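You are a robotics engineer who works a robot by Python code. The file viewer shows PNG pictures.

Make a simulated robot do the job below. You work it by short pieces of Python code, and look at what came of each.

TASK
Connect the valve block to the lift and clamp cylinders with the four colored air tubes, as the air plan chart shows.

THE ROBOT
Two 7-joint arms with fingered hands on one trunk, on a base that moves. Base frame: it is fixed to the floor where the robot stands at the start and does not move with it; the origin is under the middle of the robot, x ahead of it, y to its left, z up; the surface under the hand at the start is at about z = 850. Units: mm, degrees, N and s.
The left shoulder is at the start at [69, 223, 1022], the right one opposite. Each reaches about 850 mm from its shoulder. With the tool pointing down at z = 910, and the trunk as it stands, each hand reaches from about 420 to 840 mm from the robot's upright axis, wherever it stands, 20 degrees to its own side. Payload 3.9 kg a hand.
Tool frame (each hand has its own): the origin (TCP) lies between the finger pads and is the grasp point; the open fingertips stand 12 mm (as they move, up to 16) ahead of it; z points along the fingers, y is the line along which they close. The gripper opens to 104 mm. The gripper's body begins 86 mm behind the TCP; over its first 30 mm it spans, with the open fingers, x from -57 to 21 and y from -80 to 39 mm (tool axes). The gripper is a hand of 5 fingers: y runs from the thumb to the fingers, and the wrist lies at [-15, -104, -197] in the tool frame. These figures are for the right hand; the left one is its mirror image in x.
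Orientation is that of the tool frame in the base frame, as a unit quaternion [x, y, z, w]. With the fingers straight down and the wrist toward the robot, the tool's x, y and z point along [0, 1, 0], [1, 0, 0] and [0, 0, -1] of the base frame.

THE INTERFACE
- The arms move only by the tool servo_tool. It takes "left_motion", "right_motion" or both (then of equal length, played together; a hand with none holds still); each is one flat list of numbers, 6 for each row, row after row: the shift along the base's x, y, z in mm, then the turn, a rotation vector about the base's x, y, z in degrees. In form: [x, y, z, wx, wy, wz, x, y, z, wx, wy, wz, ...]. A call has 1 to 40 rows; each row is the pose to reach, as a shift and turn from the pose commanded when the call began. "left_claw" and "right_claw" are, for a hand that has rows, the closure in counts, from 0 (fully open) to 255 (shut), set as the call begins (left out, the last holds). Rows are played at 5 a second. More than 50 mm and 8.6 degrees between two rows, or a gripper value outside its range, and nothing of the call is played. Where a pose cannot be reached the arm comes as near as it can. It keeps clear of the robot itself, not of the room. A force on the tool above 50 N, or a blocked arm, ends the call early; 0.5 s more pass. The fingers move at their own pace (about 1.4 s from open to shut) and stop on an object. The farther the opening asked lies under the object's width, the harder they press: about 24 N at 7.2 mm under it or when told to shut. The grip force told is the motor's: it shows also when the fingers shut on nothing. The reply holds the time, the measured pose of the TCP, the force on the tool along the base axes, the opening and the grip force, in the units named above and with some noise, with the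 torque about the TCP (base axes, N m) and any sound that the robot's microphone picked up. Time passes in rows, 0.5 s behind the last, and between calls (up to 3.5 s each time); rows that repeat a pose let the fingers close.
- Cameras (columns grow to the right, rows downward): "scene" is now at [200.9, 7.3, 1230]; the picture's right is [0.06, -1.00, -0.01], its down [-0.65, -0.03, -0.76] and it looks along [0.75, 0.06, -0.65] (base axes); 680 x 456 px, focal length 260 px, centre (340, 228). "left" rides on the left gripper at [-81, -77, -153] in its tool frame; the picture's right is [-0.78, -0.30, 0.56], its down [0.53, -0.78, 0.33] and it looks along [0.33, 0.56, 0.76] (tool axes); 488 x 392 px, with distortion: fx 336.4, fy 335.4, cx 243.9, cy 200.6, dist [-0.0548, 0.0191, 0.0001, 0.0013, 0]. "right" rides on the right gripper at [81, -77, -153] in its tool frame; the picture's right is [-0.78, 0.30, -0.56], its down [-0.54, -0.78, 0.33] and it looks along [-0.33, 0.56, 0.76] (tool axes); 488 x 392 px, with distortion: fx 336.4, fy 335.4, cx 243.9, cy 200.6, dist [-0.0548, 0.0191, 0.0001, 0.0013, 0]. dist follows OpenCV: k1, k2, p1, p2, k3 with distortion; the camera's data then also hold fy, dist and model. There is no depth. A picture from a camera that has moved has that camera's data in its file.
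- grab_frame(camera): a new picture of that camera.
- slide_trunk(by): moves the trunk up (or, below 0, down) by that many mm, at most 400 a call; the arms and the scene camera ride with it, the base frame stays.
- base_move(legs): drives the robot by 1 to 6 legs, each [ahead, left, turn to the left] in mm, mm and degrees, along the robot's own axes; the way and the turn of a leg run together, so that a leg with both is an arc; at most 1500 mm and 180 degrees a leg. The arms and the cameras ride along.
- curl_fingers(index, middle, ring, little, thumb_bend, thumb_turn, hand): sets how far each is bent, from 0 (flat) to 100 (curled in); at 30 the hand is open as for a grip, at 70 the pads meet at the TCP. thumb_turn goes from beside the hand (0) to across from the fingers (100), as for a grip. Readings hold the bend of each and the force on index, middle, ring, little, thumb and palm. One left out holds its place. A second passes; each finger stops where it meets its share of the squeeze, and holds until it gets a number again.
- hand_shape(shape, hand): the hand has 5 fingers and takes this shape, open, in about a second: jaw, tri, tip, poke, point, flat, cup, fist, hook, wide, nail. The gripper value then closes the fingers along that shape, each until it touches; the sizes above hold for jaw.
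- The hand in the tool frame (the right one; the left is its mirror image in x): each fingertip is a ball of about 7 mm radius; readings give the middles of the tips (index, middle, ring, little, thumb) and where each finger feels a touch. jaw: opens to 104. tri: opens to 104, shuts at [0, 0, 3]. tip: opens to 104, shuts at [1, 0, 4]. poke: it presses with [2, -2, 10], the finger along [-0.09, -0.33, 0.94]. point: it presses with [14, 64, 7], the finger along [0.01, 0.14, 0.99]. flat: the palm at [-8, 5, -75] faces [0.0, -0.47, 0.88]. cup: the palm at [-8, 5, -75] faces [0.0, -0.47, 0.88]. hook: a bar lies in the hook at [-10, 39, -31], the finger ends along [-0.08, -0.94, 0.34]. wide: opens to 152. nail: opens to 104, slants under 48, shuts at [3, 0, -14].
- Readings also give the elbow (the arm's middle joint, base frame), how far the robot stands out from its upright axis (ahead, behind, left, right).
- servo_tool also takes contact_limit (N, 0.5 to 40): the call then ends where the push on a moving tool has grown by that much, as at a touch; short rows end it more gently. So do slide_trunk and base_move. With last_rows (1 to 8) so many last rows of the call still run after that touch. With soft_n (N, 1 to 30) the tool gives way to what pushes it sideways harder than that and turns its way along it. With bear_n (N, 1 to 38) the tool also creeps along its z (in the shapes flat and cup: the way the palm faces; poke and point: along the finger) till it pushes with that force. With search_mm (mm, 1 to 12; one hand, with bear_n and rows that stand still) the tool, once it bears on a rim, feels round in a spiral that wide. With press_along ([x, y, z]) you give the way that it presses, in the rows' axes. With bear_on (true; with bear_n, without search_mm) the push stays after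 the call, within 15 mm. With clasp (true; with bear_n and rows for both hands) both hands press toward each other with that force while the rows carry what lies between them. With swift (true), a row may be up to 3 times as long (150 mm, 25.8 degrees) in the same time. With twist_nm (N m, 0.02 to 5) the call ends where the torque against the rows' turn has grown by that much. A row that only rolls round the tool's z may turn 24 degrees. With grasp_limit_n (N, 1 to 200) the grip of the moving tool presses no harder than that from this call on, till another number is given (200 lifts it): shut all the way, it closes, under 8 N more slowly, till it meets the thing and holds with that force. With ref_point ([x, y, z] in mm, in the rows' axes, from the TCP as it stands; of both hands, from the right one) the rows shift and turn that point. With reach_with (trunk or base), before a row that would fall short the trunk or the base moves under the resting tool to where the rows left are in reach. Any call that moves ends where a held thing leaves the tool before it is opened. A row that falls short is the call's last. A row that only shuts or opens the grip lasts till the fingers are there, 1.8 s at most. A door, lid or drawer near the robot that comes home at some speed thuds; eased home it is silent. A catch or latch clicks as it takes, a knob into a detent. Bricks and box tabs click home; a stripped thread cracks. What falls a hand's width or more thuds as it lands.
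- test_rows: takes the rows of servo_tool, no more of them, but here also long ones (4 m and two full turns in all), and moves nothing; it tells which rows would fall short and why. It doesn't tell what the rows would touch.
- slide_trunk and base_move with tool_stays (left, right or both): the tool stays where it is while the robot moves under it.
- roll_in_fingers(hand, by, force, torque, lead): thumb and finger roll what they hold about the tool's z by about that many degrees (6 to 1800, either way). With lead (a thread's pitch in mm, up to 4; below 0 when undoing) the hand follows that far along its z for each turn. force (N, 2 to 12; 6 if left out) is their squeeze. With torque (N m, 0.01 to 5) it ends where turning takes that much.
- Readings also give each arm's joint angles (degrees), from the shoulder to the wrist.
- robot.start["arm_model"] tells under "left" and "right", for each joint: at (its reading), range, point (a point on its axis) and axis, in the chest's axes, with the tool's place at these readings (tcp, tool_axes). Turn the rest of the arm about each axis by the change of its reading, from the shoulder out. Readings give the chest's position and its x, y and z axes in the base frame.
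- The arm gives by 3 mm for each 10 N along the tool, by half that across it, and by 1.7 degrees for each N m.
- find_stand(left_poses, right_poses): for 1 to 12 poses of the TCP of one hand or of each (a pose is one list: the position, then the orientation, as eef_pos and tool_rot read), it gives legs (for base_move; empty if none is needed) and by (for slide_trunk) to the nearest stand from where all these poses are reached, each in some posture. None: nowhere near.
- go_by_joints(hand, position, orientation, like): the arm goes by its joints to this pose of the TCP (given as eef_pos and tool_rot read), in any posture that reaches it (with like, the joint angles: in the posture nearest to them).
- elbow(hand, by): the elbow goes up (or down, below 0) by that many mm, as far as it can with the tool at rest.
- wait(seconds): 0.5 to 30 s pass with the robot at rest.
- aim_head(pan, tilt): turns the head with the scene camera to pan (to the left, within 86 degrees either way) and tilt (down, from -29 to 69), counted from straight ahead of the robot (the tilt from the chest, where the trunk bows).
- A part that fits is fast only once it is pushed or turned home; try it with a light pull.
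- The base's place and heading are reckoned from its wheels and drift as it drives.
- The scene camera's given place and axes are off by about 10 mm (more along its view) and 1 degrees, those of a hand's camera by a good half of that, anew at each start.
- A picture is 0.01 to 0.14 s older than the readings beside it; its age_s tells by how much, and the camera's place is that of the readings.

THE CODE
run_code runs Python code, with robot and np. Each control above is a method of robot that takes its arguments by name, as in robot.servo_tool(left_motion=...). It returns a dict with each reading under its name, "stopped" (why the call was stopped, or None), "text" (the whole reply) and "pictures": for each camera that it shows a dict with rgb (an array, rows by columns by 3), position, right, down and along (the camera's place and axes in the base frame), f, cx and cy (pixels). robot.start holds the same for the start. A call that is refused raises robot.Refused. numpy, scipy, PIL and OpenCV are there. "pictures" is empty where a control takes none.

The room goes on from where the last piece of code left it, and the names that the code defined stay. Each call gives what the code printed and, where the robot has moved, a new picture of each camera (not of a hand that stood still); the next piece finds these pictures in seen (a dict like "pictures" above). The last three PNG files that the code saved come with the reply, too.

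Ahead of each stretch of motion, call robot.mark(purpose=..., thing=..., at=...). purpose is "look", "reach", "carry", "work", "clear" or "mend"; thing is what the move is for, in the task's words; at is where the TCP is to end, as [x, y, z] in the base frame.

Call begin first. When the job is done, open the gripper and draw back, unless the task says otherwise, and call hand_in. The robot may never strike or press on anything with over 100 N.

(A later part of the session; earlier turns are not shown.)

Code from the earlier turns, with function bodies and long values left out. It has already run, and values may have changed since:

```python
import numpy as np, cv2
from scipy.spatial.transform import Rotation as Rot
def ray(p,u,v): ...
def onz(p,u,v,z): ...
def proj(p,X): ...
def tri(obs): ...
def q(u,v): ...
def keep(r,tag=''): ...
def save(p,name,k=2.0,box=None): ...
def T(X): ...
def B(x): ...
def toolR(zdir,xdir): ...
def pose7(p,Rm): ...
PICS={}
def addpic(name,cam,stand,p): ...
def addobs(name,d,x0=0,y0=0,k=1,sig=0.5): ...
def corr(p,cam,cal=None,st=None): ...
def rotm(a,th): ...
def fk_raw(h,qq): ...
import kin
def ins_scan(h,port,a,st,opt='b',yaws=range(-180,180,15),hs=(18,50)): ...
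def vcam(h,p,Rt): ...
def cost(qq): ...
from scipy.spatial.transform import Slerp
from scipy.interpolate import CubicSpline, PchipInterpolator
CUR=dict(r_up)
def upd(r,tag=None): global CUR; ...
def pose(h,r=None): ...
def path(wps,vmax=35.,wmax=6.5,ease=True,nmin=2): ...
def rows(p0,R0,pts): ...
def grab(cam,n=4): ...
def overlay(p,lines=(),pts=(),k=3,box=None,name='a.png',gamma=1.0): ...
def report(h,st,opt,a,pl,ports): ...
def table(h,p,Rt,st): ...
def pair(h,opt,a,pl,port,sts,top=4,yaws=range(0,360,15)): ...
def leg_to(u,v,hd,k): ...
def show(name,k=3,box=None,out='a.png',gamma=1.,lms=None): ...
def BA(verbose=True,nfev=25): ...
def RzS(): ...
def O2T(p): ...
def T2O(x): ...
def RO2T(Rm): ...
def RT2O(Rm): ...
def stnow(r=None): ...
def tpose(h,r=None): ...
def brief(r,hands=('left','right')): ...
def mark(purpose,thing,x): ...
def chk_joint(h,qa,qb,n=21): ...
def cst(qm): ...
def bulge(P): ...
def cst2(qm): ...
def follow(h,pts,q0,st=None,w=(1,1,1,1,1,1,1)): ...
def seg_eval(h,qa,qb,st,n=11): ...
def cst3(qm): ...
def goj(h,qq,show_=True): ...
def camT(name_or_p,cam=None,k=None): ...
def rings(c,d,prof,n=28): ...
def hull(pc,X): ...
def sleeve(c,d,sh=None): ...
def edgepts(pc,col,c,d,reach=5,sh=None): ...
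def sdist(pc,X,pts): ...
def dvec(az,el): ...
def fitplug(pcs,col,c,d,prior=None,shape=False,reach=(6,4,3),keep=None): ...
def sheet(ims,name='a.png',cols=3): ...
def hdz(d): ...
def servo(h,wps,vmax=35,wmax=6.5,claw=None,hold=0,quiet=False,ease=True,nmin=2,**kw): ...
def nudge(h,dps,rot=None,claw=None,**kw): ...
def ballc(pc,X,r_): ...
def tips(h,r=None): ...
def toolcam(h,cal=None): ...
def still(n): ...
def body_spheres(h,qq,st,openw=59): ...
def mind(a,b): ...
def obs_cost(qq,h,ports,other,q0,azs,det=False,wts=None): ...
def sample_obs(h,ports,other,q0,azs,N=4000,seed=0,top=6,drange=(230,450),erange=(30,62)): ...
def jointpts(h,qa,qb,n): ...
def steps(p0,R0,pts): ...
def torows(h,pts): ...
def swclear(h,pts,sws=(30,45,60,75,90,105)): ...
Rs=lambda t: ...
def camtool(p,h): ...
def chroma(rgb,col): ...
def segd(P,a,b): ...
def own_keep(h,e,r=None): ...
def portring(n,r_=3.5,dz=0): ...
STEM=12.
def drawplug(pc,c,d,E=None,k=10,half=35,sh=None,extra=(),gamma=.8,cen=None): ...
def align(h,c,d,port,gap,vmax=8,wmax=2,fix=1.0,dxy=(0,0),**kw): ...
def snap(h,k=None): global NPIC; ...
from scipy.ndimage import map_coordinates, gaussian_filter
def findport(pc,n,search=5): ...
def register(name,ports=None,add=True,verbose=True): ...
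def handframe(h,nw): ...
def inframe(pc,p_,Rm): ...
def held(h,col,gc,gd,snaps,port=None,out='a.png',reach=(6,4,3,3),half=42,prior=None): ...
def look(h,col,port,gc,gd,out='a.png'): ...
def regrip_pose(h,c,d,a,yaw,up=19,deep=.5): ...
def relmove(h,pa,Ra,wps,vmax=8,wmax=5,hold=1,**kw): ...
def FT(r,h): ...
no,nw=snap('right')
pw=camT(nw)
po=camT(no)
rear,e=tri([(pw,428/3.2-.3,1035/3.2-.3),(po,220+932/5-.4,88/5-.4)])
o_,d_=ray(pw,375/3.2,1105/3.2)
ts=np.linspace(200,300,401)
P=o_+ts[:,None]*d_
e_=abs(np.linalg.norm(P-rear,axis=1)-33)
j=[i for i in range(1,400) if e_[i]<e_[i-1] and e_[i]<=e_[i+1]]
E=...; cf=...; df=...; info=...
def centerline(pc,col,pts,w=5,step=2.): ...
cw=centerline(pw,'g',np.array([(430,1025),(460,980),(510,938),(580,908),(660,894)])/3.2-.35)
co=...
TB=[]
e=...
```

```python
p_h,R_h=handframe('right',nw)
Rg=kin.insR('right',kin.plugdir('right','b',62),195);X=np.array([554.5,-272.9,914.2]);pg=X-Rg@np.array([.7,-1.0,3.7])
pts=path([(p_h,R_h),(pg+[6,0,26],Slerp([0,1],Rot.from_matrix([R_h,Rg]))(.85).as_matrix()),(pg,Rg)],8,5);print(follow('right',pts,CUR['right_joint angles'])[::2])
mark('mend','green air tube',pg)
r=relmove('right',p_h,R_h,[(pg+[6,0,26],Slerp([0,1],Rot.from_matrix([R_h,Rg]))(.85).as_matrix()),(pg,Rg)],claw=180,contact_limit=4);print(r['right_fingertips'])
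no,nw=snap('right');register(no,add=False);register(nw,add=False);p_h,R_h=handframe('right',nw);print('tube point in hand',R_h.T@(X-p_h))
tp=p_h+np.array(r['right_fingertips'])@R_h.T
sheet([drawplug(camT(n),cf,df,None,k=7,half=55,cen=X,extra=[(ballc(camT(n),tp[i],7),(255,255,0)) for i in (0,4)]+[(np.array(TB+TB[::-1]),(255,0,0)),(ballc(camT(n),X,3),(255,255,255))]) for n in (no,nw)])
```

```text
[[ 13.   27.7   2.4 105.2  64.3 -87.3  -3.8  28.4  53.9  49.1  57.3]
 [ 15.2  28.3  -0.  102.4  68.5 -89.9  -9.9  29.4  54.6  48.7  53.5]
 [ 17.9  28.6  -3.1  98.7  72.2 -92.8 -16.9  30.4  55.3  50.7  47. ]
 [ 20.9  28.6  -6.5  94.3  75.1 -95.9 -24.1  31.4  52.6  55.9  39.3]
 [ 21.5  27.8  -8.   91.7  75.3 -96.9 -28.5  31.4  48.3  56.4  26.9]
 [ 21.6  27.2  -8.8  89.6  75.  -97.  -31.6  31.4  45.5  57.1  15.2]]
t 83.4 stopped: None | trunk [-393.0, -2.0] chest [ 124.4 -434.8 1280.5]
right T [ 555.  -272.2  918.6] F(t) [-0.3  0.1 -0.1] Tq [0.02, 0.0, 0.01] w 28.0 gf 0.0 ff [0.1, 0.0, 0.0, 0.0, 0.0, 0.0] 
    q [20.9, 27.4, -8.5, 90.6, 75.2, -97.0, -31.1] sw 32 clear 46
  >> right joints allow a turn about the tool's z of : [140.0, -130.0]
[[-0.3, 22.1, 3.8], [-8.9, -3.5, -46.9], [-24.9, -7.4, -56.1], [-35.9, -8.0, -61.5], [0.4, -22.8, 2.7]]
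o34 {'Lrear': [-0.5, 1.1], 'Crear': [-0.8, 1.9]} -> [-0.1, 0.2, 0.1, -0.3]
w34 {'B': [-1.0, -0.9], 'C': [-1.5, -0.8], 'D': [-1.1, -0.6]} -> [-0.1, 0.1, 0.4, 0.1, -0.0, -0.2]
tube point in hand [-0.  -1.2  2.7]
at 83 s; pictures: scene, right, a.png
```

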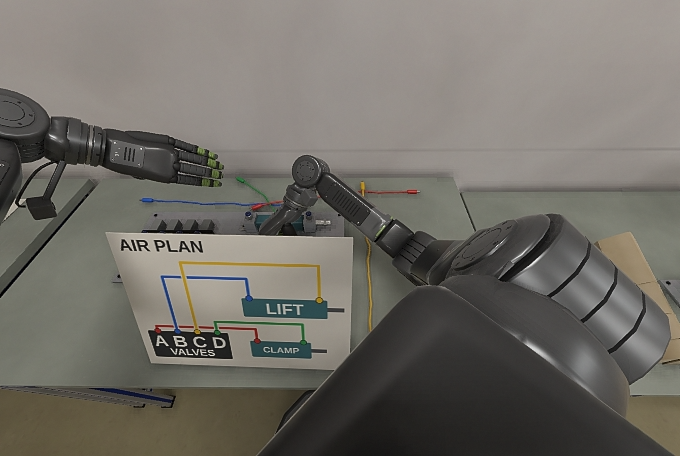

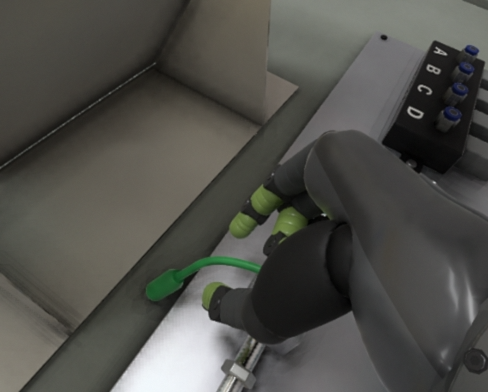

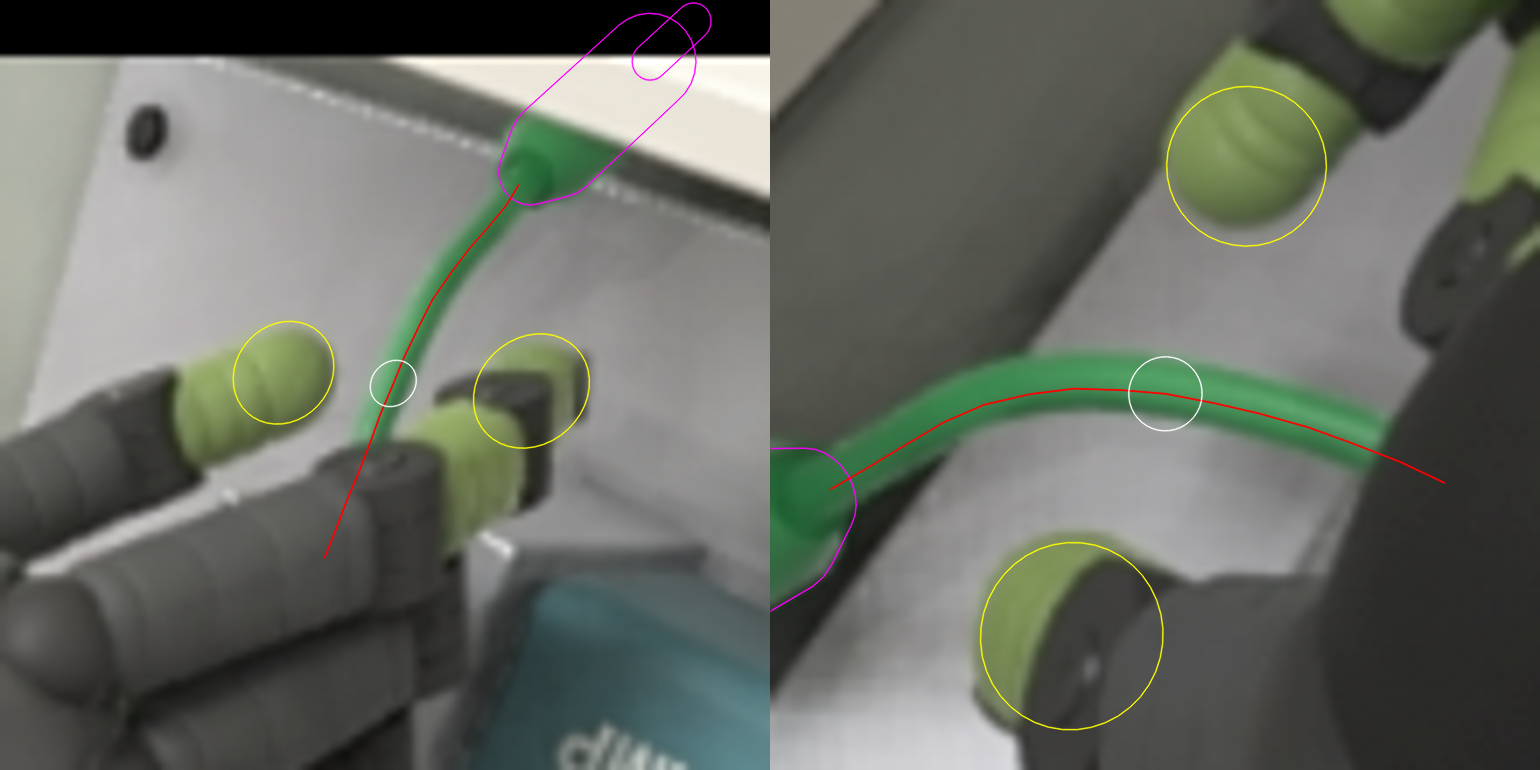

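```python
r=nudge('right',still(5),claw=255,grasp_limit_n=8);print(r['right_fingertips'])
p0,R0=tpose('right');R1=kin.insR('right',kin.plugdir('right','b',55),270);sl=Slerp([0,1],Rot.from_matrix([R0,R1]));Rs=lambda t:sl(t).as_matrix()
wps=[(p0+[8,0,45],R0),(np.array([615,-290,1015.]),Rs(.15)),(np.array([720,-400,1015.]),Rs(.65)),(np.array([785,-485,950.]),R1)]
f=follow('right',path([(p0,R0)]+wps,22,5),CUR['right_joint angles']);print(f[::3])
if r['right_gripper_force']>3 and r['right_gripper_width']>-1 and f[:,8:].min()>12 and f[:,8:10].min()>35:
    mark('mend','green air tube',[785,-470,868])
    r=servo('right',wps,vmax=22,wmax=5);print(r['right_fingertips'])
```

```text
t 85.7 stopped: None | trunk [-393.0, -2.0] chest [ 124.4 -434.8 1280.5]
right T [ 555.1 -272.2  918.7] F(t) [-0.1 -0.9  0.4] Tq [0.01, -0.01, 0.01] w 0.1 gf 8.2 ff [0.0, 0.0, 0.0, 0.1, 0.1, 0.0] 
    q [20.9, 27.4, -8.5, 90.6, 75.2, -97.0, -31.0] sw 32 clear 46
  >> left_mean force : [0.09, -0.05, -0.06]
  >> right_mean force : [0.22, -0.11, 0.29]
  >> right joints allow a turn about the tool's z of : [140.0, -130.0]
[[1.4, 5.8, 5.5], [-9.4, -4.0, -55.0], [-24.2, -6.0, -63.3], [-36.3, -7.2, -68.5], [-0.4, -9.0, 5.3]]
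[[  21.6   27.6   -8.5   91.1   75.6  -97.4  -30.2   31.5   46.8   55.9   23.2]
 [  28.9   29.    -8.1   90.2   79.7 -104.7  -27.6   30.5   58.8   72.6   78.7]
 [  40.5   33.   -13.8   77.3   86.  -112.3  -37.1   34.5   60.9  111.1  117.1]
 [  55.6   41.9  -40.3   61.3  100.9 -112.4  -56.5   56.6   68.8   71.1  110. ]
 [  76.    44.7  -82.1   47.2  119.1 -112.8  -81.4   88.1   32.    34.4  107.5]
 [  90.1   36.3 -130.7   33.3  141.7 -113.6 -111.4  129.6    7.2    9.6  110.4]
 [   nan    nan    nan    nan    nan    nan    nan    nan    nan    nan    nan]
 [   nan    nan    nan    nan    nan    nan    nan    nan    nan    nan    nan]]
at 86 s; pictures: scene, right
```

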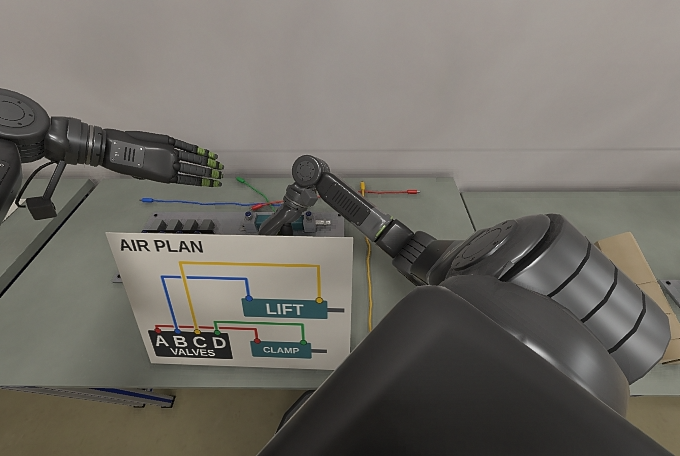

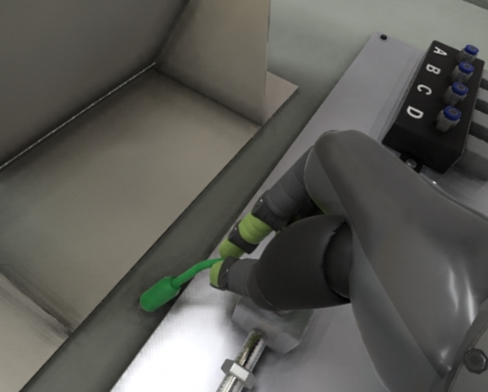

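```python
no,nw=snap('right');register(no,add=False);register(nw,add=False);p_h,R_h=handframe('right',nw)
tp=p_h+np.array(CUR['right_fingertips'])@R_h.T
sheet([drawplug(camT(n),cf,df,None,k=6,half=65,cen=X+[-5,0,-10],extra=[(ballc(camT(n),tp[i],7),(255,255,0)) for i in (0,4)]+[(np.array(TB+TB[::-1]),(255,0,0))],gamma=.65) for n in (no,nw)])
overlay(PICS[no][2],k=5,box=(220,0,488,300),name='b.png',gamma=.8)
```

```text
o35 {'Lrear': [-0.6, 1.2], 'Crear': [-0.8, 1.9]} -> [-0.0, 0.1, 0.0, -0.3]
w35 {'B': [-1.0, -0.8], 'C': [-1.3, -0.6], 'D': [-0.9, -0.7]} -> [-0.0, 0.1, 0.3, -0.1, -0.1, 0.0]
at 86 s; pictures: a.png, b.png
```

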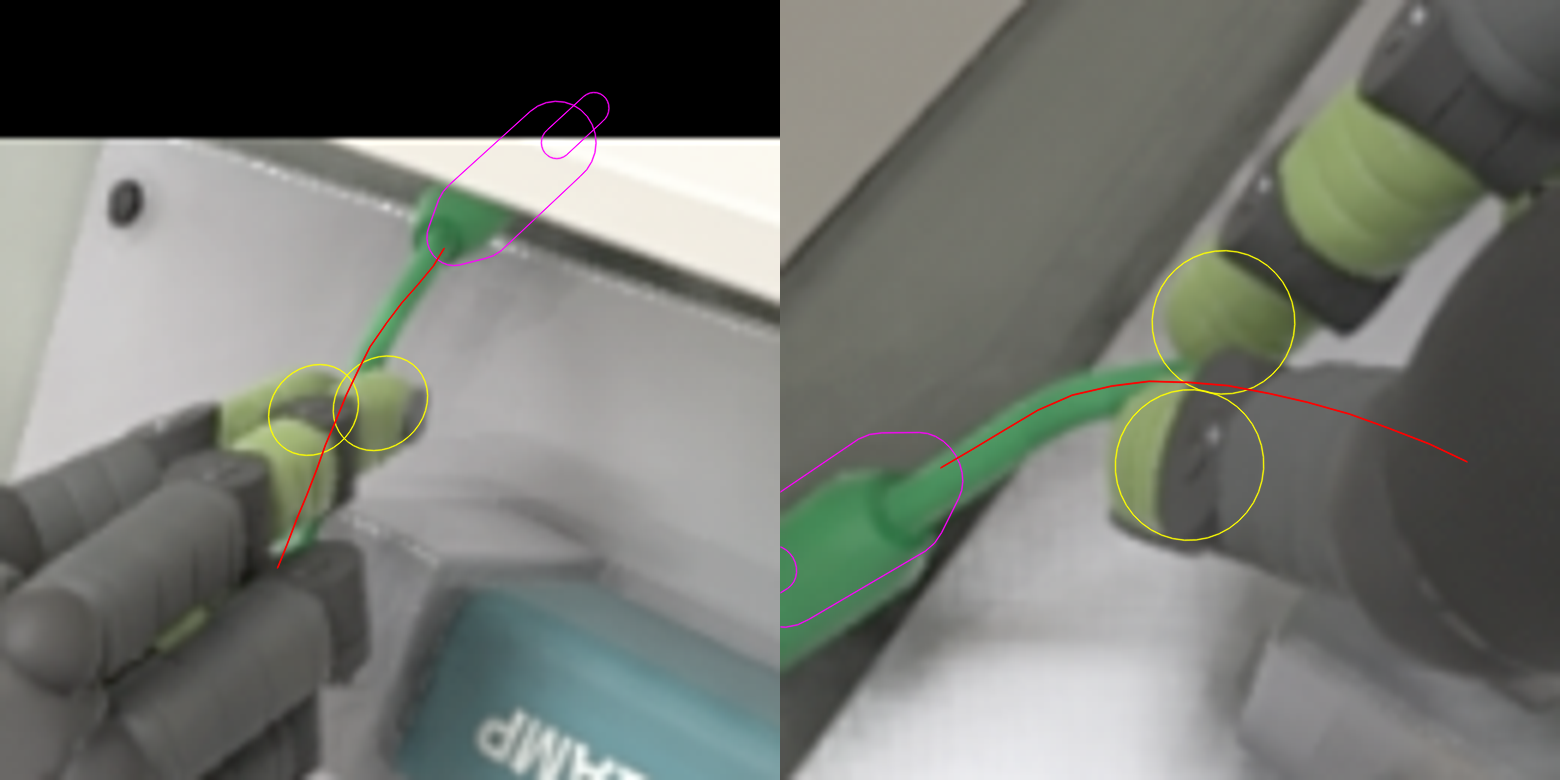

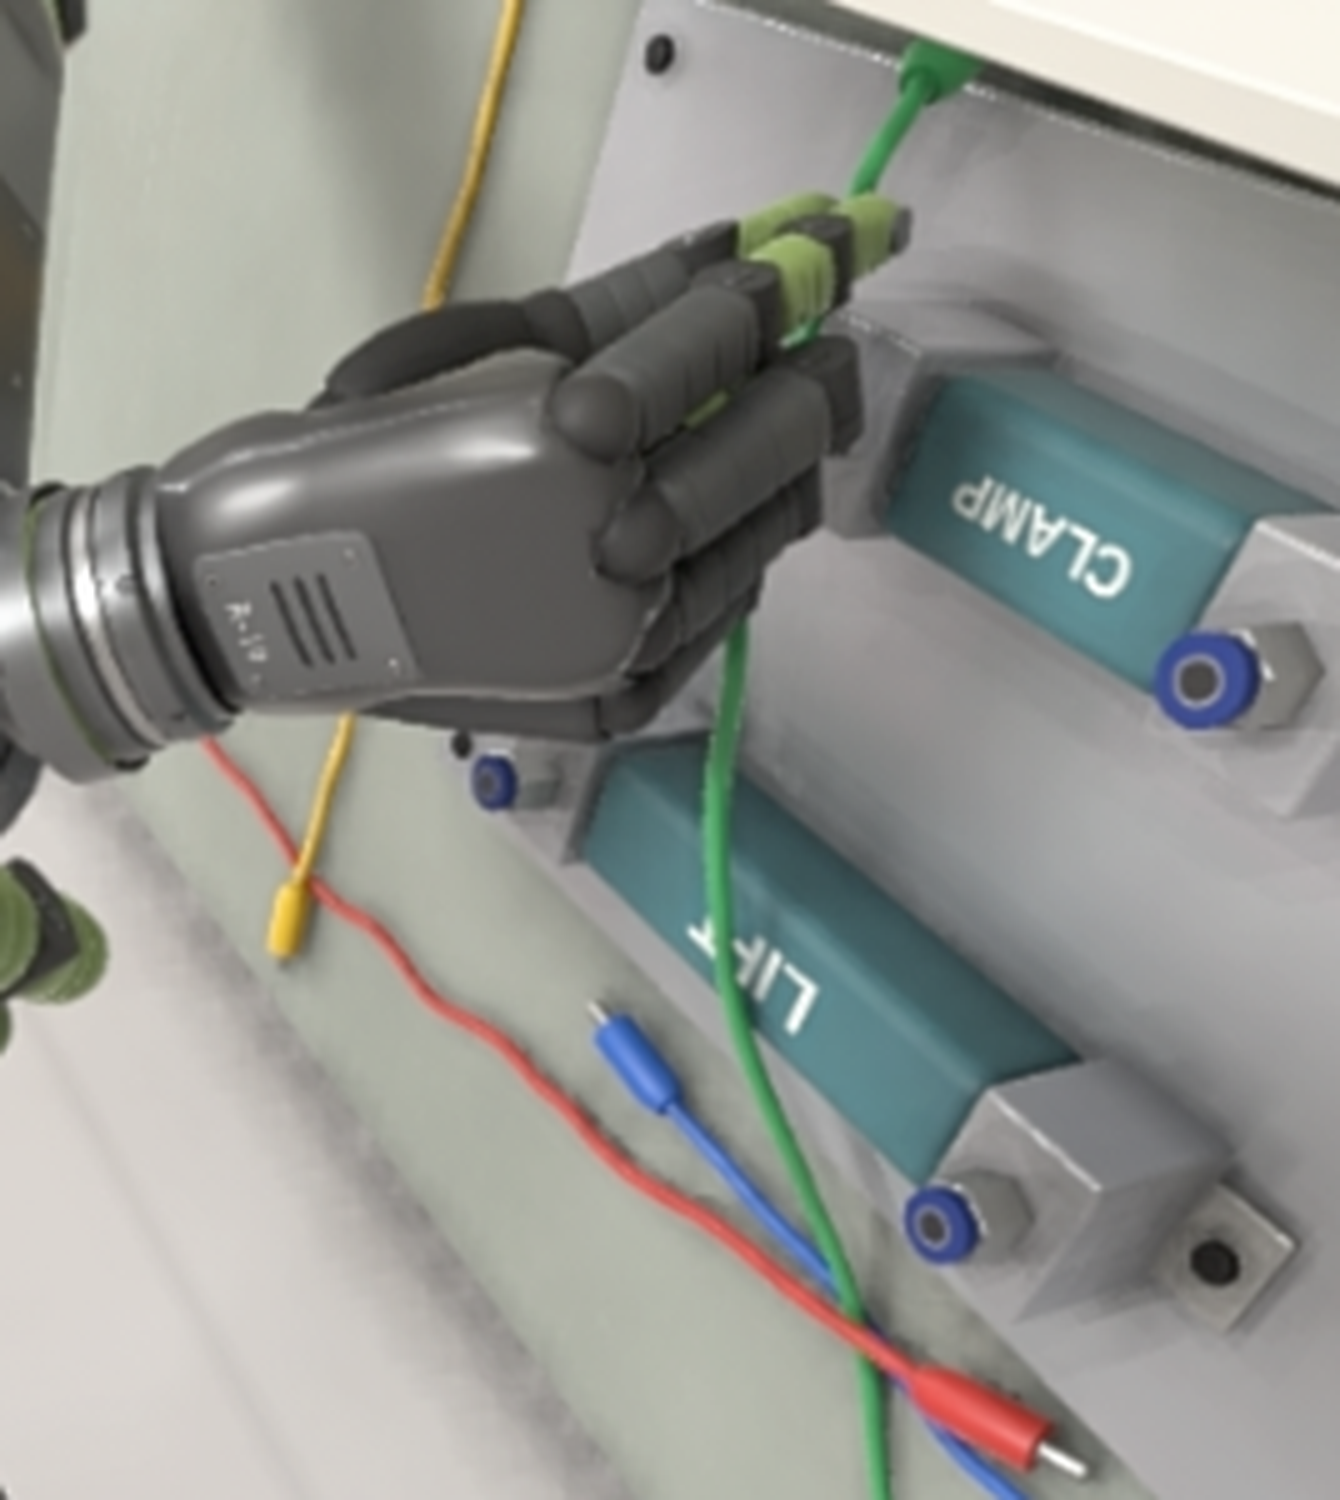

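```python
p0,R0=tpose('right');R1=kin.insR('right',kin.plugdir('right','b',88),228);sl=Slerp([0,1],Rot.from_matrix([R0,R1]));Rs=lambda t:sl(t).as_matrix()
wps=[(p0+[10,0,42],R0),(np.array([620,-300,1005.]),Rs(.12)),(np.array([700,-430,995.]),Rs(.5)),(np.array([745,-520,940.]),R1),(np.array([765,-500,870.]),R1)]
f=follow('right',path([(p0,R0)]+wps,22,5),CUR['right_joint angles']);print(f[::2])
mark('mend','green air tube',[765,-500,870])
r=servo('right',wps[:1],vmax=14);print(r['right_fingertips'])
```

```text
[[  21.7   27.7   -8.5   91.    75.6  -97.4  -30.2   31.5   47.    56.4   23.4]
 [  25.4   28.5   -7.3   92.1   77.5 -101.4  -27.1   30.5   55.6   68.4   60.9]
 [  29.8   30.8   -5.9   89.5   80.  -105.5  -29.4   30.5   71.5   94.2   93.5]
 [  32.5   34.2   -5.    85.1   82.2 -108.2  -35.9   32.    81.2  123.4  108.5]
 [  32.    37.8   -3.2   82.5   83.7 -110.4  -44.4   34.1   95.   107.4  104.6]
 [  30.4   42.    -1.5   80.5   85.6 -111.9  -52.5   37.1   87.9   90.2  106.7]
 [  28.5   47.2   -1.5   78.    88.5 -111.8  -61.1   42.1   72.4   74.6  118.4]
 [  26.2   51.6   -1.1   75.3   90.1 -111.9  -72.3   46.6   59.8   62.   126.9]
 [  22.5   54.6    0.6   72.6   89.8 -111.7  -84.6   50.1   51.5   53.8  130.1]
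 [  19.8   56.     1.    68.5   87.8 -110.2  -99.    53.1   44.1   46.4  120.8]
 [  23.6   53.3   -3.1   60.    83.4 -107.5 -107.6   52.6   31.8   34.1   82.6]
 [  28.1   49.9   -7.    52.    79.7 -104.7 -112.4   51.1   24.    26.3   49.9]]
t 87.4 stopped: None | trunk [-393.0, -2.0] chest [ 124.7 -434.7 1280.4]
right T [ 565.5 -272.2  960.5] F(t) [-0.5  1.8 -0.3] Tq [0.0, 0.01, -0.01] w 0.1 gf 8.3 ff [0.0, 0.0, 0.0, 0.0, 0.0, 0.1] 
    q [25.5, 30.9, -10.2, 92.3, 80.1, -98.7, -26.5] sw 34 clear 62
  >> right joints allow a turn about the tool's z of : [130.0, -130.0]
[[1.4, 5.8, 5.5], [-9.2, -2.3, -58.7], [-24.9, -3.5, -65.5], [-37.2, -4.9, -69.8], [-0.4, -9.0, 5.3]]
at 87 s; pictures: scene, right
```

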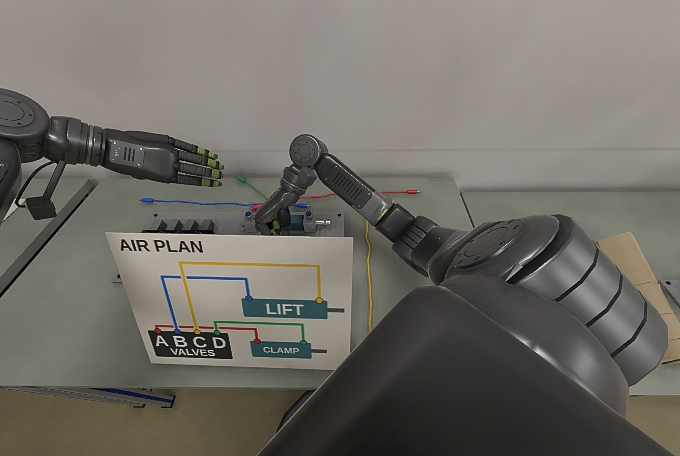

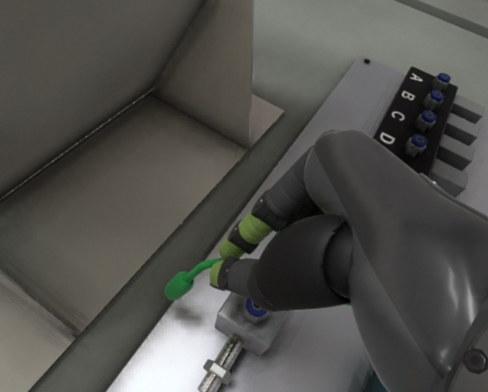

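```python
no,nw=snap('right');register(no,add=False);register(nw,add=False);p_h,R_h=handframe('right',nw);pw,po=camT(nw),camT(no)
overlay(PICS[no][2],k=8,box=(310,0,450,130),name='b.png',gamma=.8);overlay(PICS[nw][2],k=8,box=(140,220,280,330),name='a.png',gamma=.7)
```

```text
o36 {'Lrear': [-0.4, 1.2], 'Crear': [-0.8, 1.9], 'Crod': [-0.5, 1.5]} -> [-0.1, 0.1, 0.1, -0.3, 0.0, 0.0]
w36 {'A': [-1.0, 0.5], 'B': [-1.2, 0.1], 'C': [-1.4, 0.2], 'D': [-1.1, -0.2]} -> [-0.1, -0.3, 0.0, 0.1, 0.2, -0.1, -0.0, 0.3]
at 87 s; pictures: b.png, a.png
```

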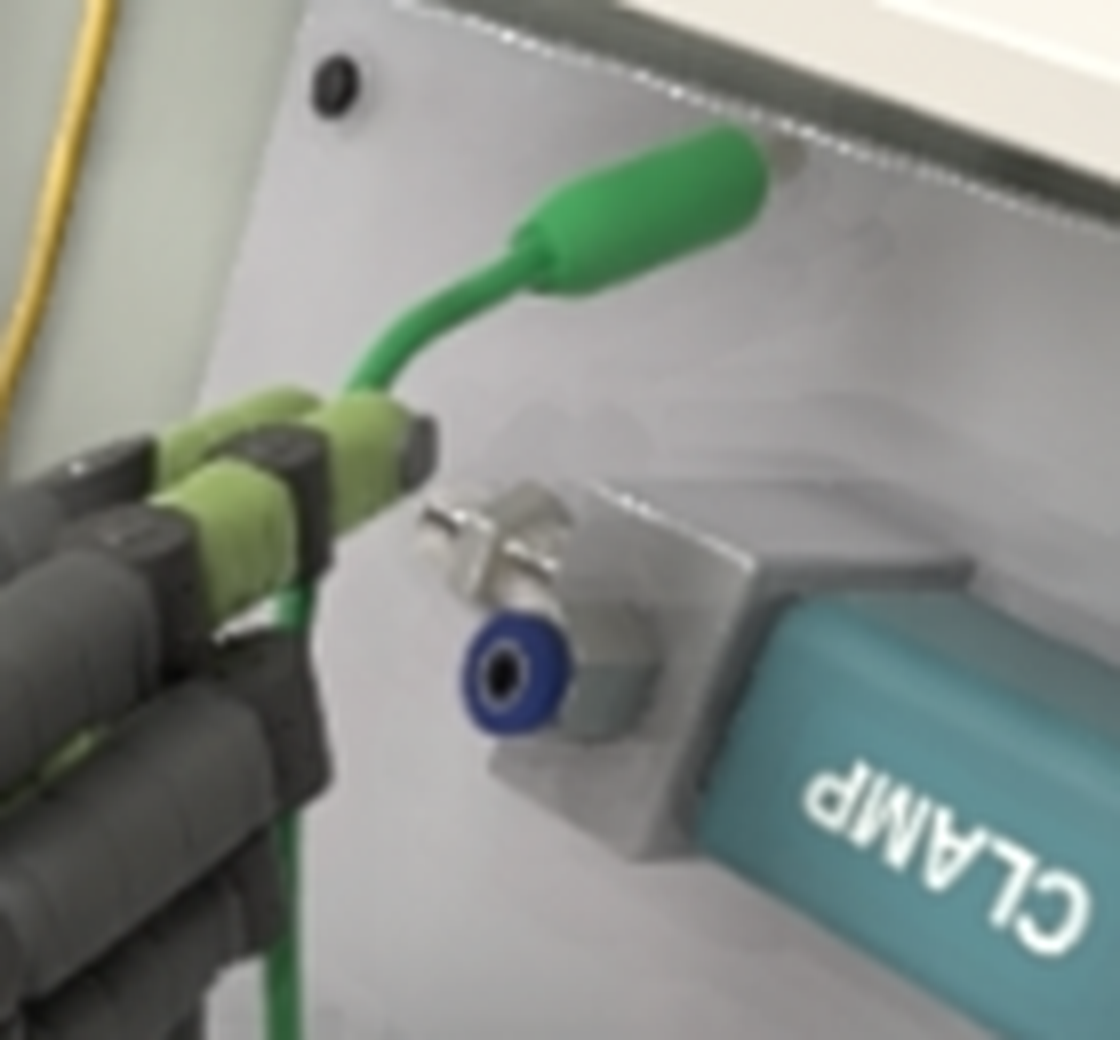

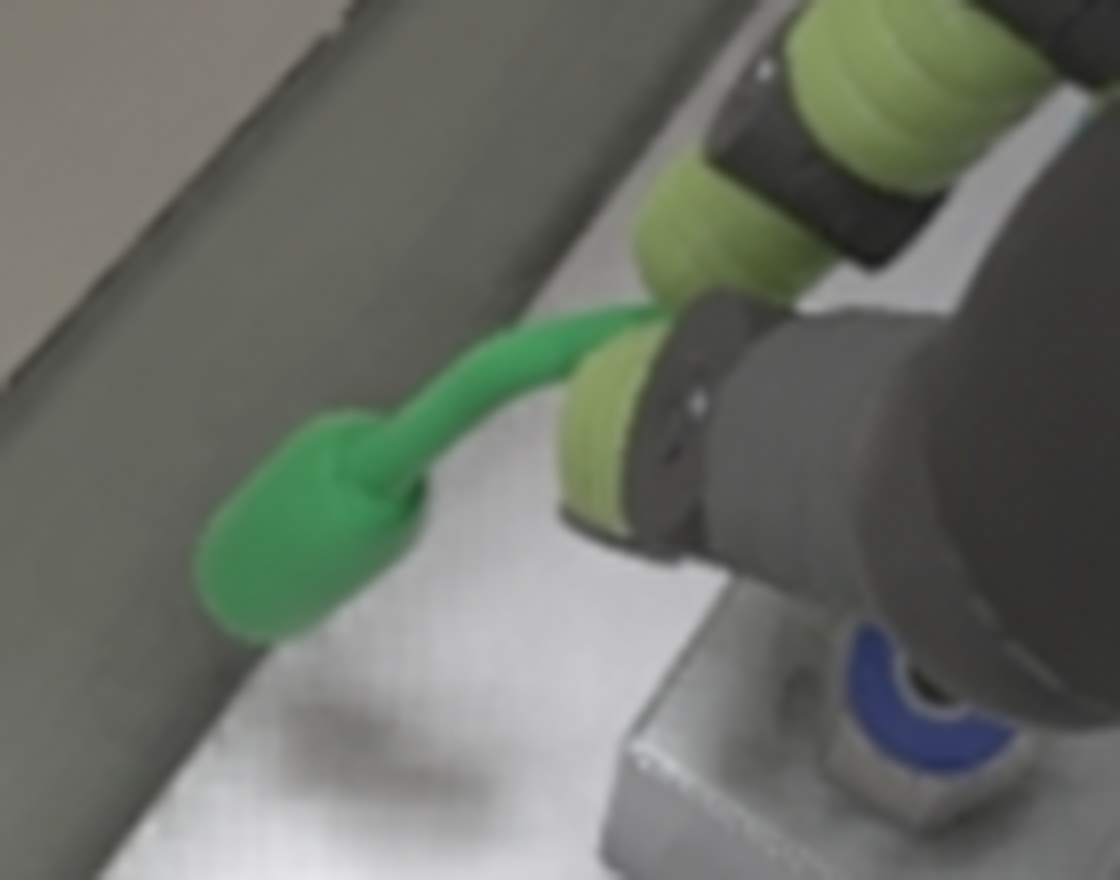

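```python
rear,e=tri([(pw,140+372/8-.44,220+468/8-.44),(po,310+530/8-.44,262/8-.44)]);front,e2=tri([(pw,140+262/8-.44,220+575/8-.44),(po,310+738/8-.44,175/8-.44)]);print(rear,e,front,e2,np.linalg.norm(front-rear))
hc_,hd_=R_h.T@(front-p_h),R_h.T@(front-rear)/np.linalg.norm(front-rear);print('in hand',hc_,hd_.round(2).tolist())
p0,R0=tpose('right');sl=Slerp([0,1],Rot.from_matrix([R0,R1]));Rs=lambda t:sl(t).as_matrix()
wps=[(np.array([590,-285,1008.]),Rs(.08)),(np.array([660,-420,1000.]),Rs(.5)),(np.array([705,-520,948.]),R1)]
f=follow('right',path([(p0,R0)]+wps+[(np.array([725,-500,870.]),R1)],22,5),CUR['right_joint angles']);print(f[::2])
if f[:,8:].min()>12 and f[:,8:10].min()>35:
    r=servo('right',wps,vmax=22,wmax=5);print(r['right_fingertips'])
```

```text
[ 543.9 -284.5  923.2] [1.2, 1.2] [ 533.8 -288.9  889.9] [0.9, 0.9] 35.139787427284304
in hand [-1.4 -9.1 77.6] [-0.17, -0.05, 0.98]
[[  26.6   31.1  -10.3   91.8   80.6  -99.4  -26.6   34.2   63.9   69.3   64.7]
 [  30.4   33.    -9.5   92.    83.4 -103.   -25.9   34.2   76.5   82.6  101.3]
 [  30.5   36.7   -7.6   90.2   85.7 -105.6  -34.2   36.2   93.4  102.7  110.9]
 [  27.9   40.4   -4.2   89.9   87.7 -107.9  -41.7   38.2  110.   116.7  111.7]
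 [  24.8   44.5   -1.2   89.3   89.9 -109.3  -49.2   41.2  117.9  120.1  114.4]
 [  21.4   48.4    2.    88.    91.5 -110.6  -58.1   44.2  105.2  107.5  125.7]
 [  16.8   51.6    5.6   86.6   92.  -111.5  -69.    47.2   96.5   98.8  130.9]
 [  11.7   53.9    9.3   84.4   91.4 -111.6  -80.8   50.2   89.3   91.6  134.1]
 [   8.4   54.6   10.4   80.9   88.8 -110.1  -95.    52.7   82.6   84.9  121.3]
 [  11.8   52.4    5.6   73.4   84.9 -107.2 -101.    52.7   70.3   72.6   82.2]
 [  15.4   49.6    1.5   67.3   81.6 -104.5 -104.8   51.7   63.8   66.1   49.9]]
t 91.5 stopped: None | trunk [-393.0, -2.0] chest [ 124.4 -436.8 1279.4]
right T [ 704.3 -518.4  948. ] F(t) [ 0.1 -0.6  0.1] Tq [0.0, -0.01, -0.01] w 0.1 gf 8.0 ff [0.0, 0.1, 0.0, 0.0, 0.0, 0.0] 
    q [6.2, 65.4, -0.9, 81.7, 101.5, -98.4, -95.4] sw 70 clear 85
  >> right joints allow a turn about the tool's z of : [170.0, -100.0]
[[1.4, 5.8, 5.5], [-9.2, -2.3, -58.7], [-24.9, -3.5, -65.5], [-37.2, -4.9, -69.8], [-0.4, -9.0, 5.3]]
at 92 s; pictures: scene, right
```

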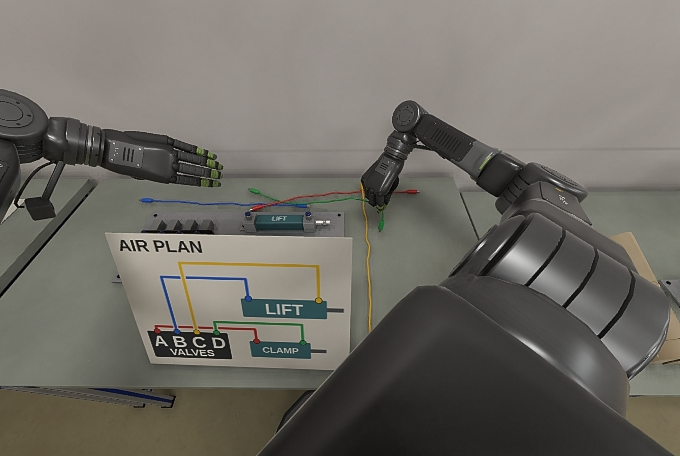

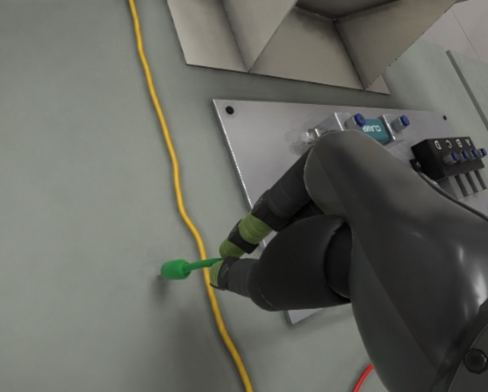

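```python
p0,R0=tpose('right');R2=kin.insR('right',kin.plugdir('right','b',80),238)
wps=[(np.array([700,-556,938.]),R0),(np.array([708,-534,906.]),Slerp([0,1],Rot.from_matrix([R0,R2]))(.5).as_matrix()),(np.array([720,-497,872.]),R2)]
f=follow('right',path([(p0,R0)]+wps,12,4),CUR['right_joint angles']);print(f[::3])
if f[:,8:].min()>12 and f[:,8:10].min()>25:
    r=servo('right',wps,vmax=12,wmax=4)
```

```text
[[   5.5   65.7   -0.6   81.6  101.6  -98.2  -95.8   70.3   85.1   87.4  121.6]
 [  -3.3   67.4    5.8   81.6  103.3  -97.5  -99.5   73.8   88.5   90.8  115.7]
 [   8.4   63.3   -4.8   75.4   97.7 -101.4 -102.4   70.3   74.5   76.9   89. ]
 [  19.5   57.6  -13.3   67.7   91.1 -105.2 -105.2   65.3   59.7   62.    64.9]
 [  28.    52.2  -19.3   59.6   85.4 -107.6 -108.4   61.3   47.1   49.5   46. ]]
t 94.8 stopped: None | trunk [-393.0, -2.0] chest [ 123.9 -435.9 1278.2]
right T [ 722.2 -498.   871.9] F(t) [ 0.2 -0.8 -0.7] Tq [0.0, 0.02, -0.03] w 0.1 gf 7.6 ff [0.0, 0.1, 0.0, 0.1, 0.0, 0.0] 
    q [28.9, 52.0, -20.4, 58.3, 85.4, -107.9, -109.2] sw 62 clear 46
  >> right joints allow a turn about the tool's z of : [190.0, -70.0]
at 95 s; pictures: scene, right
```

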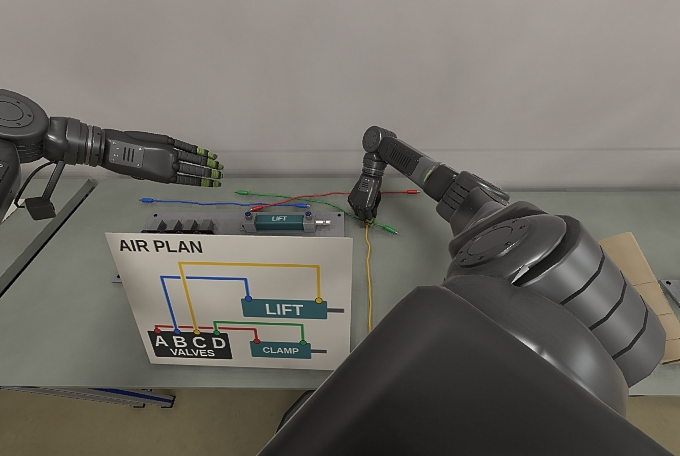

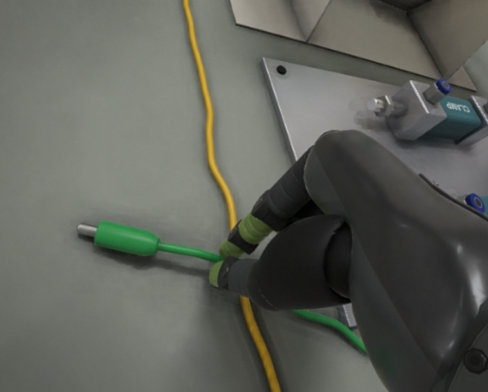

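```python
no,nw=snap('right');register(nw,add=False);pw=camT(nw)
a_=onz(pw,97,234,856.2);b_=onz(pw,158,246,858);d0=(a_-b_)/np.linalg.norm(a_-b_)
c,d,sh,E,info=fitplug([pw],'g',a_,d0,prior=lambda c,d:[(c[2]-856.2)/.1,(d[2]+.03)/.03]);print(c,d.round(3).tolist(),info)
sheet([drawplug(pw,c,d,E[0],k=14,half=50,cen=c-10*d)])
Rp=kin.pickR('right','b',45,d);pinch=c-17*hdz(d);ptcp=pinch-Rp@np.array([.5,0,4.5]);pa=ptcp+[0,0,45]
o=kin.ik('right',pa,Rp,stnow(),[40,55,70]);print(o[0][:,0],kin.armclear(*o[1:]),kin.handclear('right',ptcp+[0,0,3],Rp))
qb=o[0][1,0];p0,R0=tpose('right');qa=np.array(CUR['right_joint angles']);S_,E_,W_,_,_=kin.fk('right',qa,stnow())
qa2=kin.ik('right',p0+[-5,0,60],R0,stnow(),[62])[0][0,0];print(chk_joint('right',qa2,qb,9))
```

```text
w37 {'Lrod': [-1.4, -1.5], 'Crod': [-1.5, -1.4]} -> [-0.0, -0.0, 0.1, 0.2]
[ 696.5 -567.8  856.2] [-0.344, -0.935, -0.09] [(66, 0.09, 0.15)]
[[   9.9   32.9   -8.9   98.5  -22.2 -122.4   39. ]
 [  13.5   43.5  -21.4   98.5   -5.2 -125.2   52.7]
 [  21.6   53.   -37.8   98.5   12.3 -124.4   67. ]] [55.5 72.6 85. ] (np.float64(107.07046941242402), np.float64(1.7314958474277518))
[[   0.   717.3 -498.   931.9   47.7   50.    94.   212.7]
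 [  12.5  708.3 -524.5  916.5   66.    68.3   80.2  221.7]
 [  25.   701.4 -544.5  908.9   86.    88.2   58.4  228.6]
 [  37.5  695.8 -557.3  905.4  107.6  109.7   37.3  234.2]
 [  50.   691.5 -563.5  903.1  130.4  128.2   23.3  234.7]
 [  62.5  689.4 -564.5  900.6  130.3  122.1   19.6  233.5]
 [  75.   690.5 -561.7  898.5  112.6  129.5   27.4  232.8]
 [  87.5  695.4 -556.3  898.9   92.4  133.2   43.   234. ]
 [ 100.   703.4 -549.2  904.7   72.6  107.6   32.6  226.6]]
at 95 s; pictures: a.png
```

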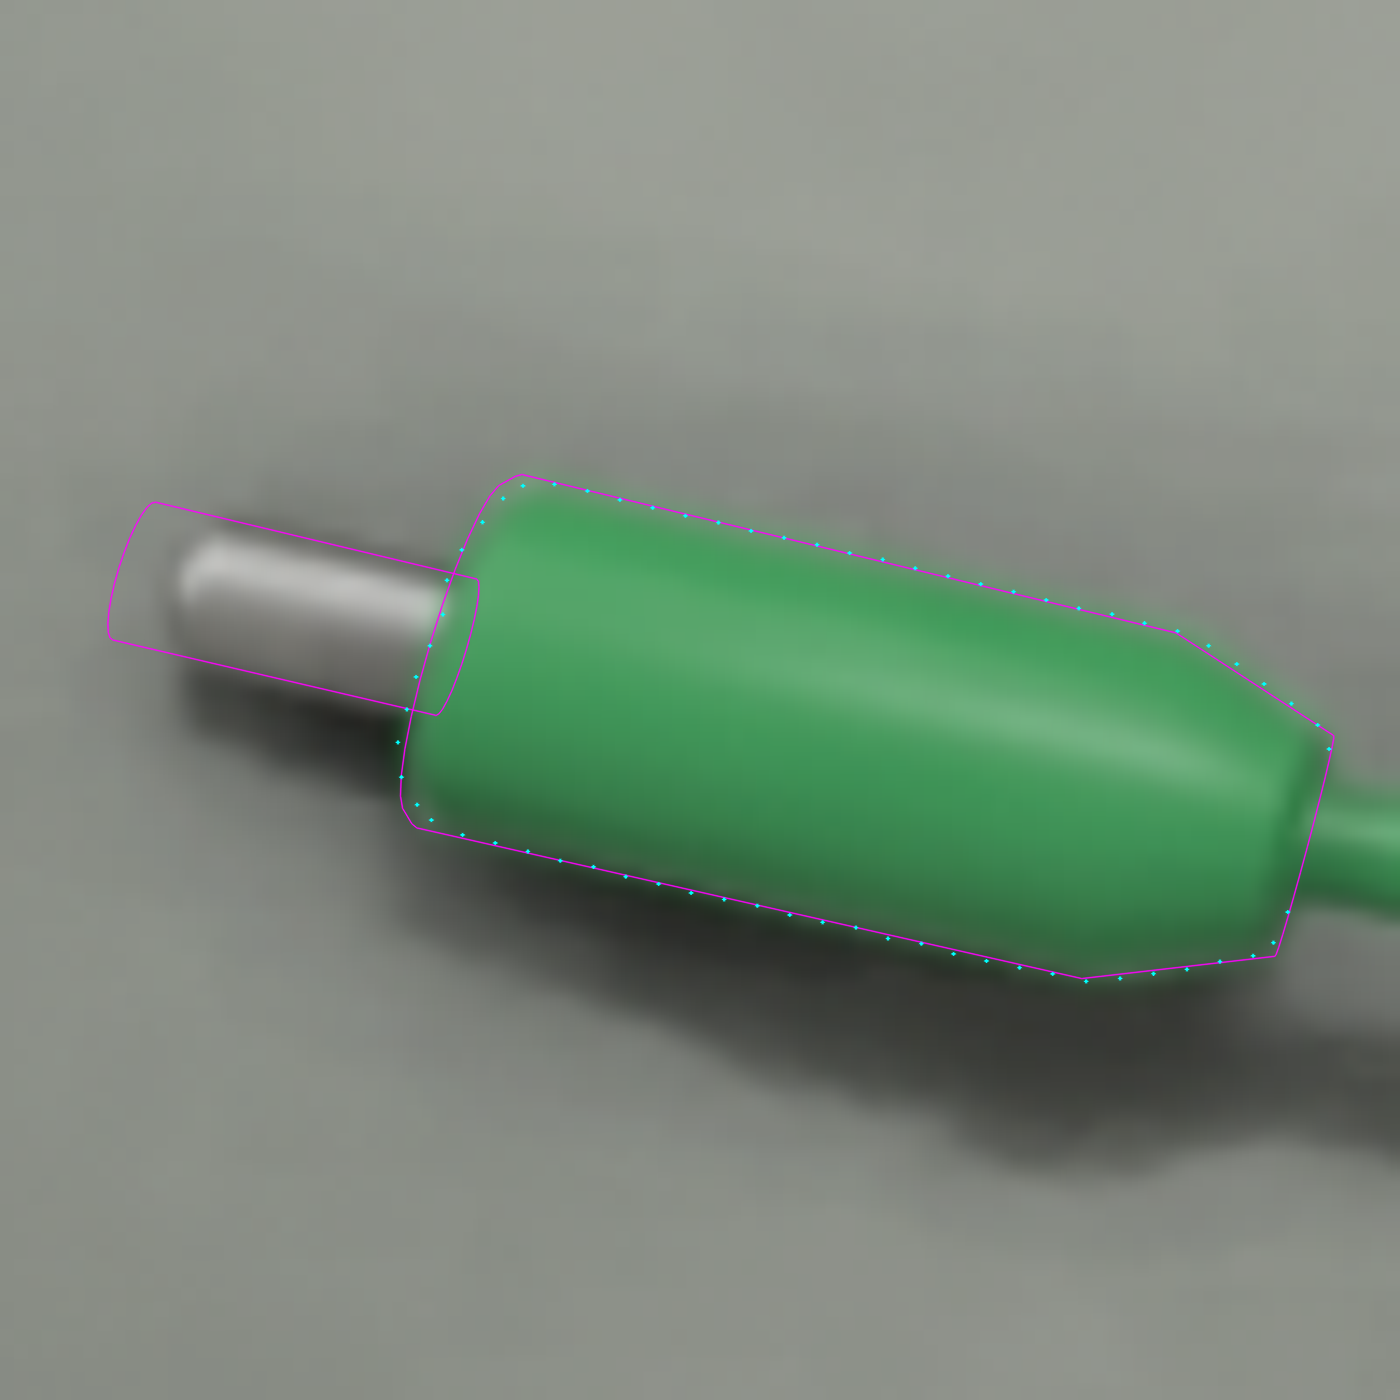

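```python
STEM=10.;RST=2.9
for a in (25,30,35,40,45):
    Rp=kin.pickR('right','b',a,d);ptcp=pinch-Rp@np.array([.5,0,4.5])
    for dz in (2,25):
        o=kin.ik('right',ptcp+[0,0,dz],Rp,stnow(),[0,15,30,50,80,100,115]);print(a,dz,'q6',o[0][:,0,5],'clear',kin.armclear(*o[1:]),np.round(kin.handclear('right',ptcp+[0,0,dz],Rp)))
```

```text
25 2 q6 [ -92.4  -99.7 -105.  -108.4 -104.7  -96.9  -89.1] clear [11.8 34.9 54.9 72.6 83.7 85.2 85.2] [88. 38.]
25 25 q6 [ -95.8 -103.2 -108.5 -111.7 -107.2  -98.7  -90.3] clear [12.5 36.1 56.5 74.3 84.6 85.4 85.4] [88. 61.]
30 2 q6 [ -94.  -101.8 -107.6 -111.6 -108.3 -100.4  -92.3] clear [ 5.1 28.5 50.2 69.2 84.4 89.  89.8] [92. 37.]
30 25 q6 [ -97.1 -105.  -111.  -114.9 -110.8 -102.3  -93.7] clear [ 4.2 29.8 52.  70.9 85.2 89.6 90. ] [92. 60.]
35 2 q6 [ -95.4 -103.6 -109.9 -114.5 -111.5 -103.7  -95.5] clear [-3.7 23.9 44.8 67.5 86.6 91.4 93.8] [97. 28.]
35 25 q6 [ -98.2 -106.6 -113.1 -117.6 -114.1 -105.6  -97. ] clear [-4.1 25.5 46.7 69.3 87.5 92.1 94.2] [98. 47.]
40 2 q6 [ -96.7 -105.1 -111.8 -116.9 -114.5 -106.7  -98.6] clear [-10.9  17.7  41.1  65.6  86.7  93.5  93.5] [102.  14.]
40 25 q6 [ -99.2 -108.  -114.9 -120.  -117.1 -108.7 -100.1] clear [-10.8  18.6  43.1  68.   88.2  95.7  98.1] [103.  33.]
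45 2 q6 [ -97.8 -106.4 -113.4 -119.  -117.2 -109.6 -101.6] clear [-16.   11.6  38.   62.6  76.5  76.5  76.5] [107.   1.]
45 25 q6 [-100.1 -109.1 -116.3 -122.  -119.8 -111.7 -103.2] clear [-15.3  12.9  40.1  65.   89.1  94.6  94.6] [107.  21.]
at 95 s; pictures: none, as the robot has not moved
```

```python
Rp=kin.pickR('right','b',40,d);ptcp=pinch-Rp@np.array([.5,0,4.5]);pa=ptcp+[0,0,42]
qb=kin.ik('right',pa,Rp,stnow(),[103])[0][0,0];print(qb)
p0,R0=tpose('right');qa2=kin.ik('right',p0+[-12,-10,75],R0,stnow(),[62])[0][0,0];c_=chk_joint('right',qa2,qb,11);print(c_)
if c_[:,6].min()>18 and c_[:,4:6].min()>35:
    r=nudge('right',[[0,0,0],[0,0,3],[-2,-1,18],[-6,-5,42],[-10,-8,64],[-12,-10,75]],claw=170,grasp_limit_n=200)
    c_=chk_joint('right',CUR['right_joint angles'],qb,11);print(c_[:,4:].min(0))
    mark('reach','green air tube',ptcp)
    if c_[:,6].min()>18: r=goj('right',qb)
```

```text
[  63.2   65.6  -96.   101.7   44.6 -108.5   95.4]
[[   0.   710.3 -508.   946.9   54.7   57.   111.6  219.7]
 [  10.   702.  -515.8  945.3   67.7   70.    96.8  222.1]
 [  20.   694.5 -522.   945.9   83.1   85.4   90.4  217.6]
 [  30.   687.6 -526.2  946.5  100.3  102.5   83.8  213.1]
 [  40.   681.6 -528.9  945.3  118.8  120.9   72.3  208.9]
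 [  50.   677.4 -530.9  941.2  138.1  123.3   61.   206.2]
 [  60.   675.9 -533.2  934.3  145.9  120.2   54.5  205.9]
 [  70.   677.9 -536.3  925.5  134.1  125.6   53.2  209. ]
 [  80.   683.5 -540.3  916.1  122.8  137.4   56.8  215.7]
 [  90.   692.3 -544.8  907.8  109.7  121.6   47.4  225.6]
 [ 100.   703.3 -549.5  902.    96.7  102.9   44.4  226.7]]
t 97.0 stopped: None | trunk [-393.0, -2.0] chest [ 123.8 -436.2 1277.9]
right T [ 709.8 -509.6  948. ] F(t) [ 0.2 -0.4  0.2] Tq [0.01, -0.01, 0.01] w 36.3 gf 0.0 ff [0.1, 0.1, 0.0, 0.0, 0.1, 0.0] 
    q [30.1, 65.2, -28.1, 72.4, 102.0, -106.3, -99.8] sw 74 clear 58
  >> right joints allow a turn about the tool's z of : [110.0, -80.0]
[ 58.2  60.5  44.5 208.4]
t 101.8 stopped: None | trunk [-393.0, -2.0] chest [ 123.6 -435.8 1278.7]
right T [ 702.8 -548.5  905.5] F(t) [0.5 0.4 0.7] Tq [-0.01, 0.01, 0.04] w 36.3 gf 0.1 ff [0.0, 0.0, 0.1, 0.0, 0.1, 0.0] 
    q [59.4, 66.0, -91.1, 102.3, 43.1, -110.2, 94.1] sw 101 clear 95
at 102 s; pictures: scene, right
```

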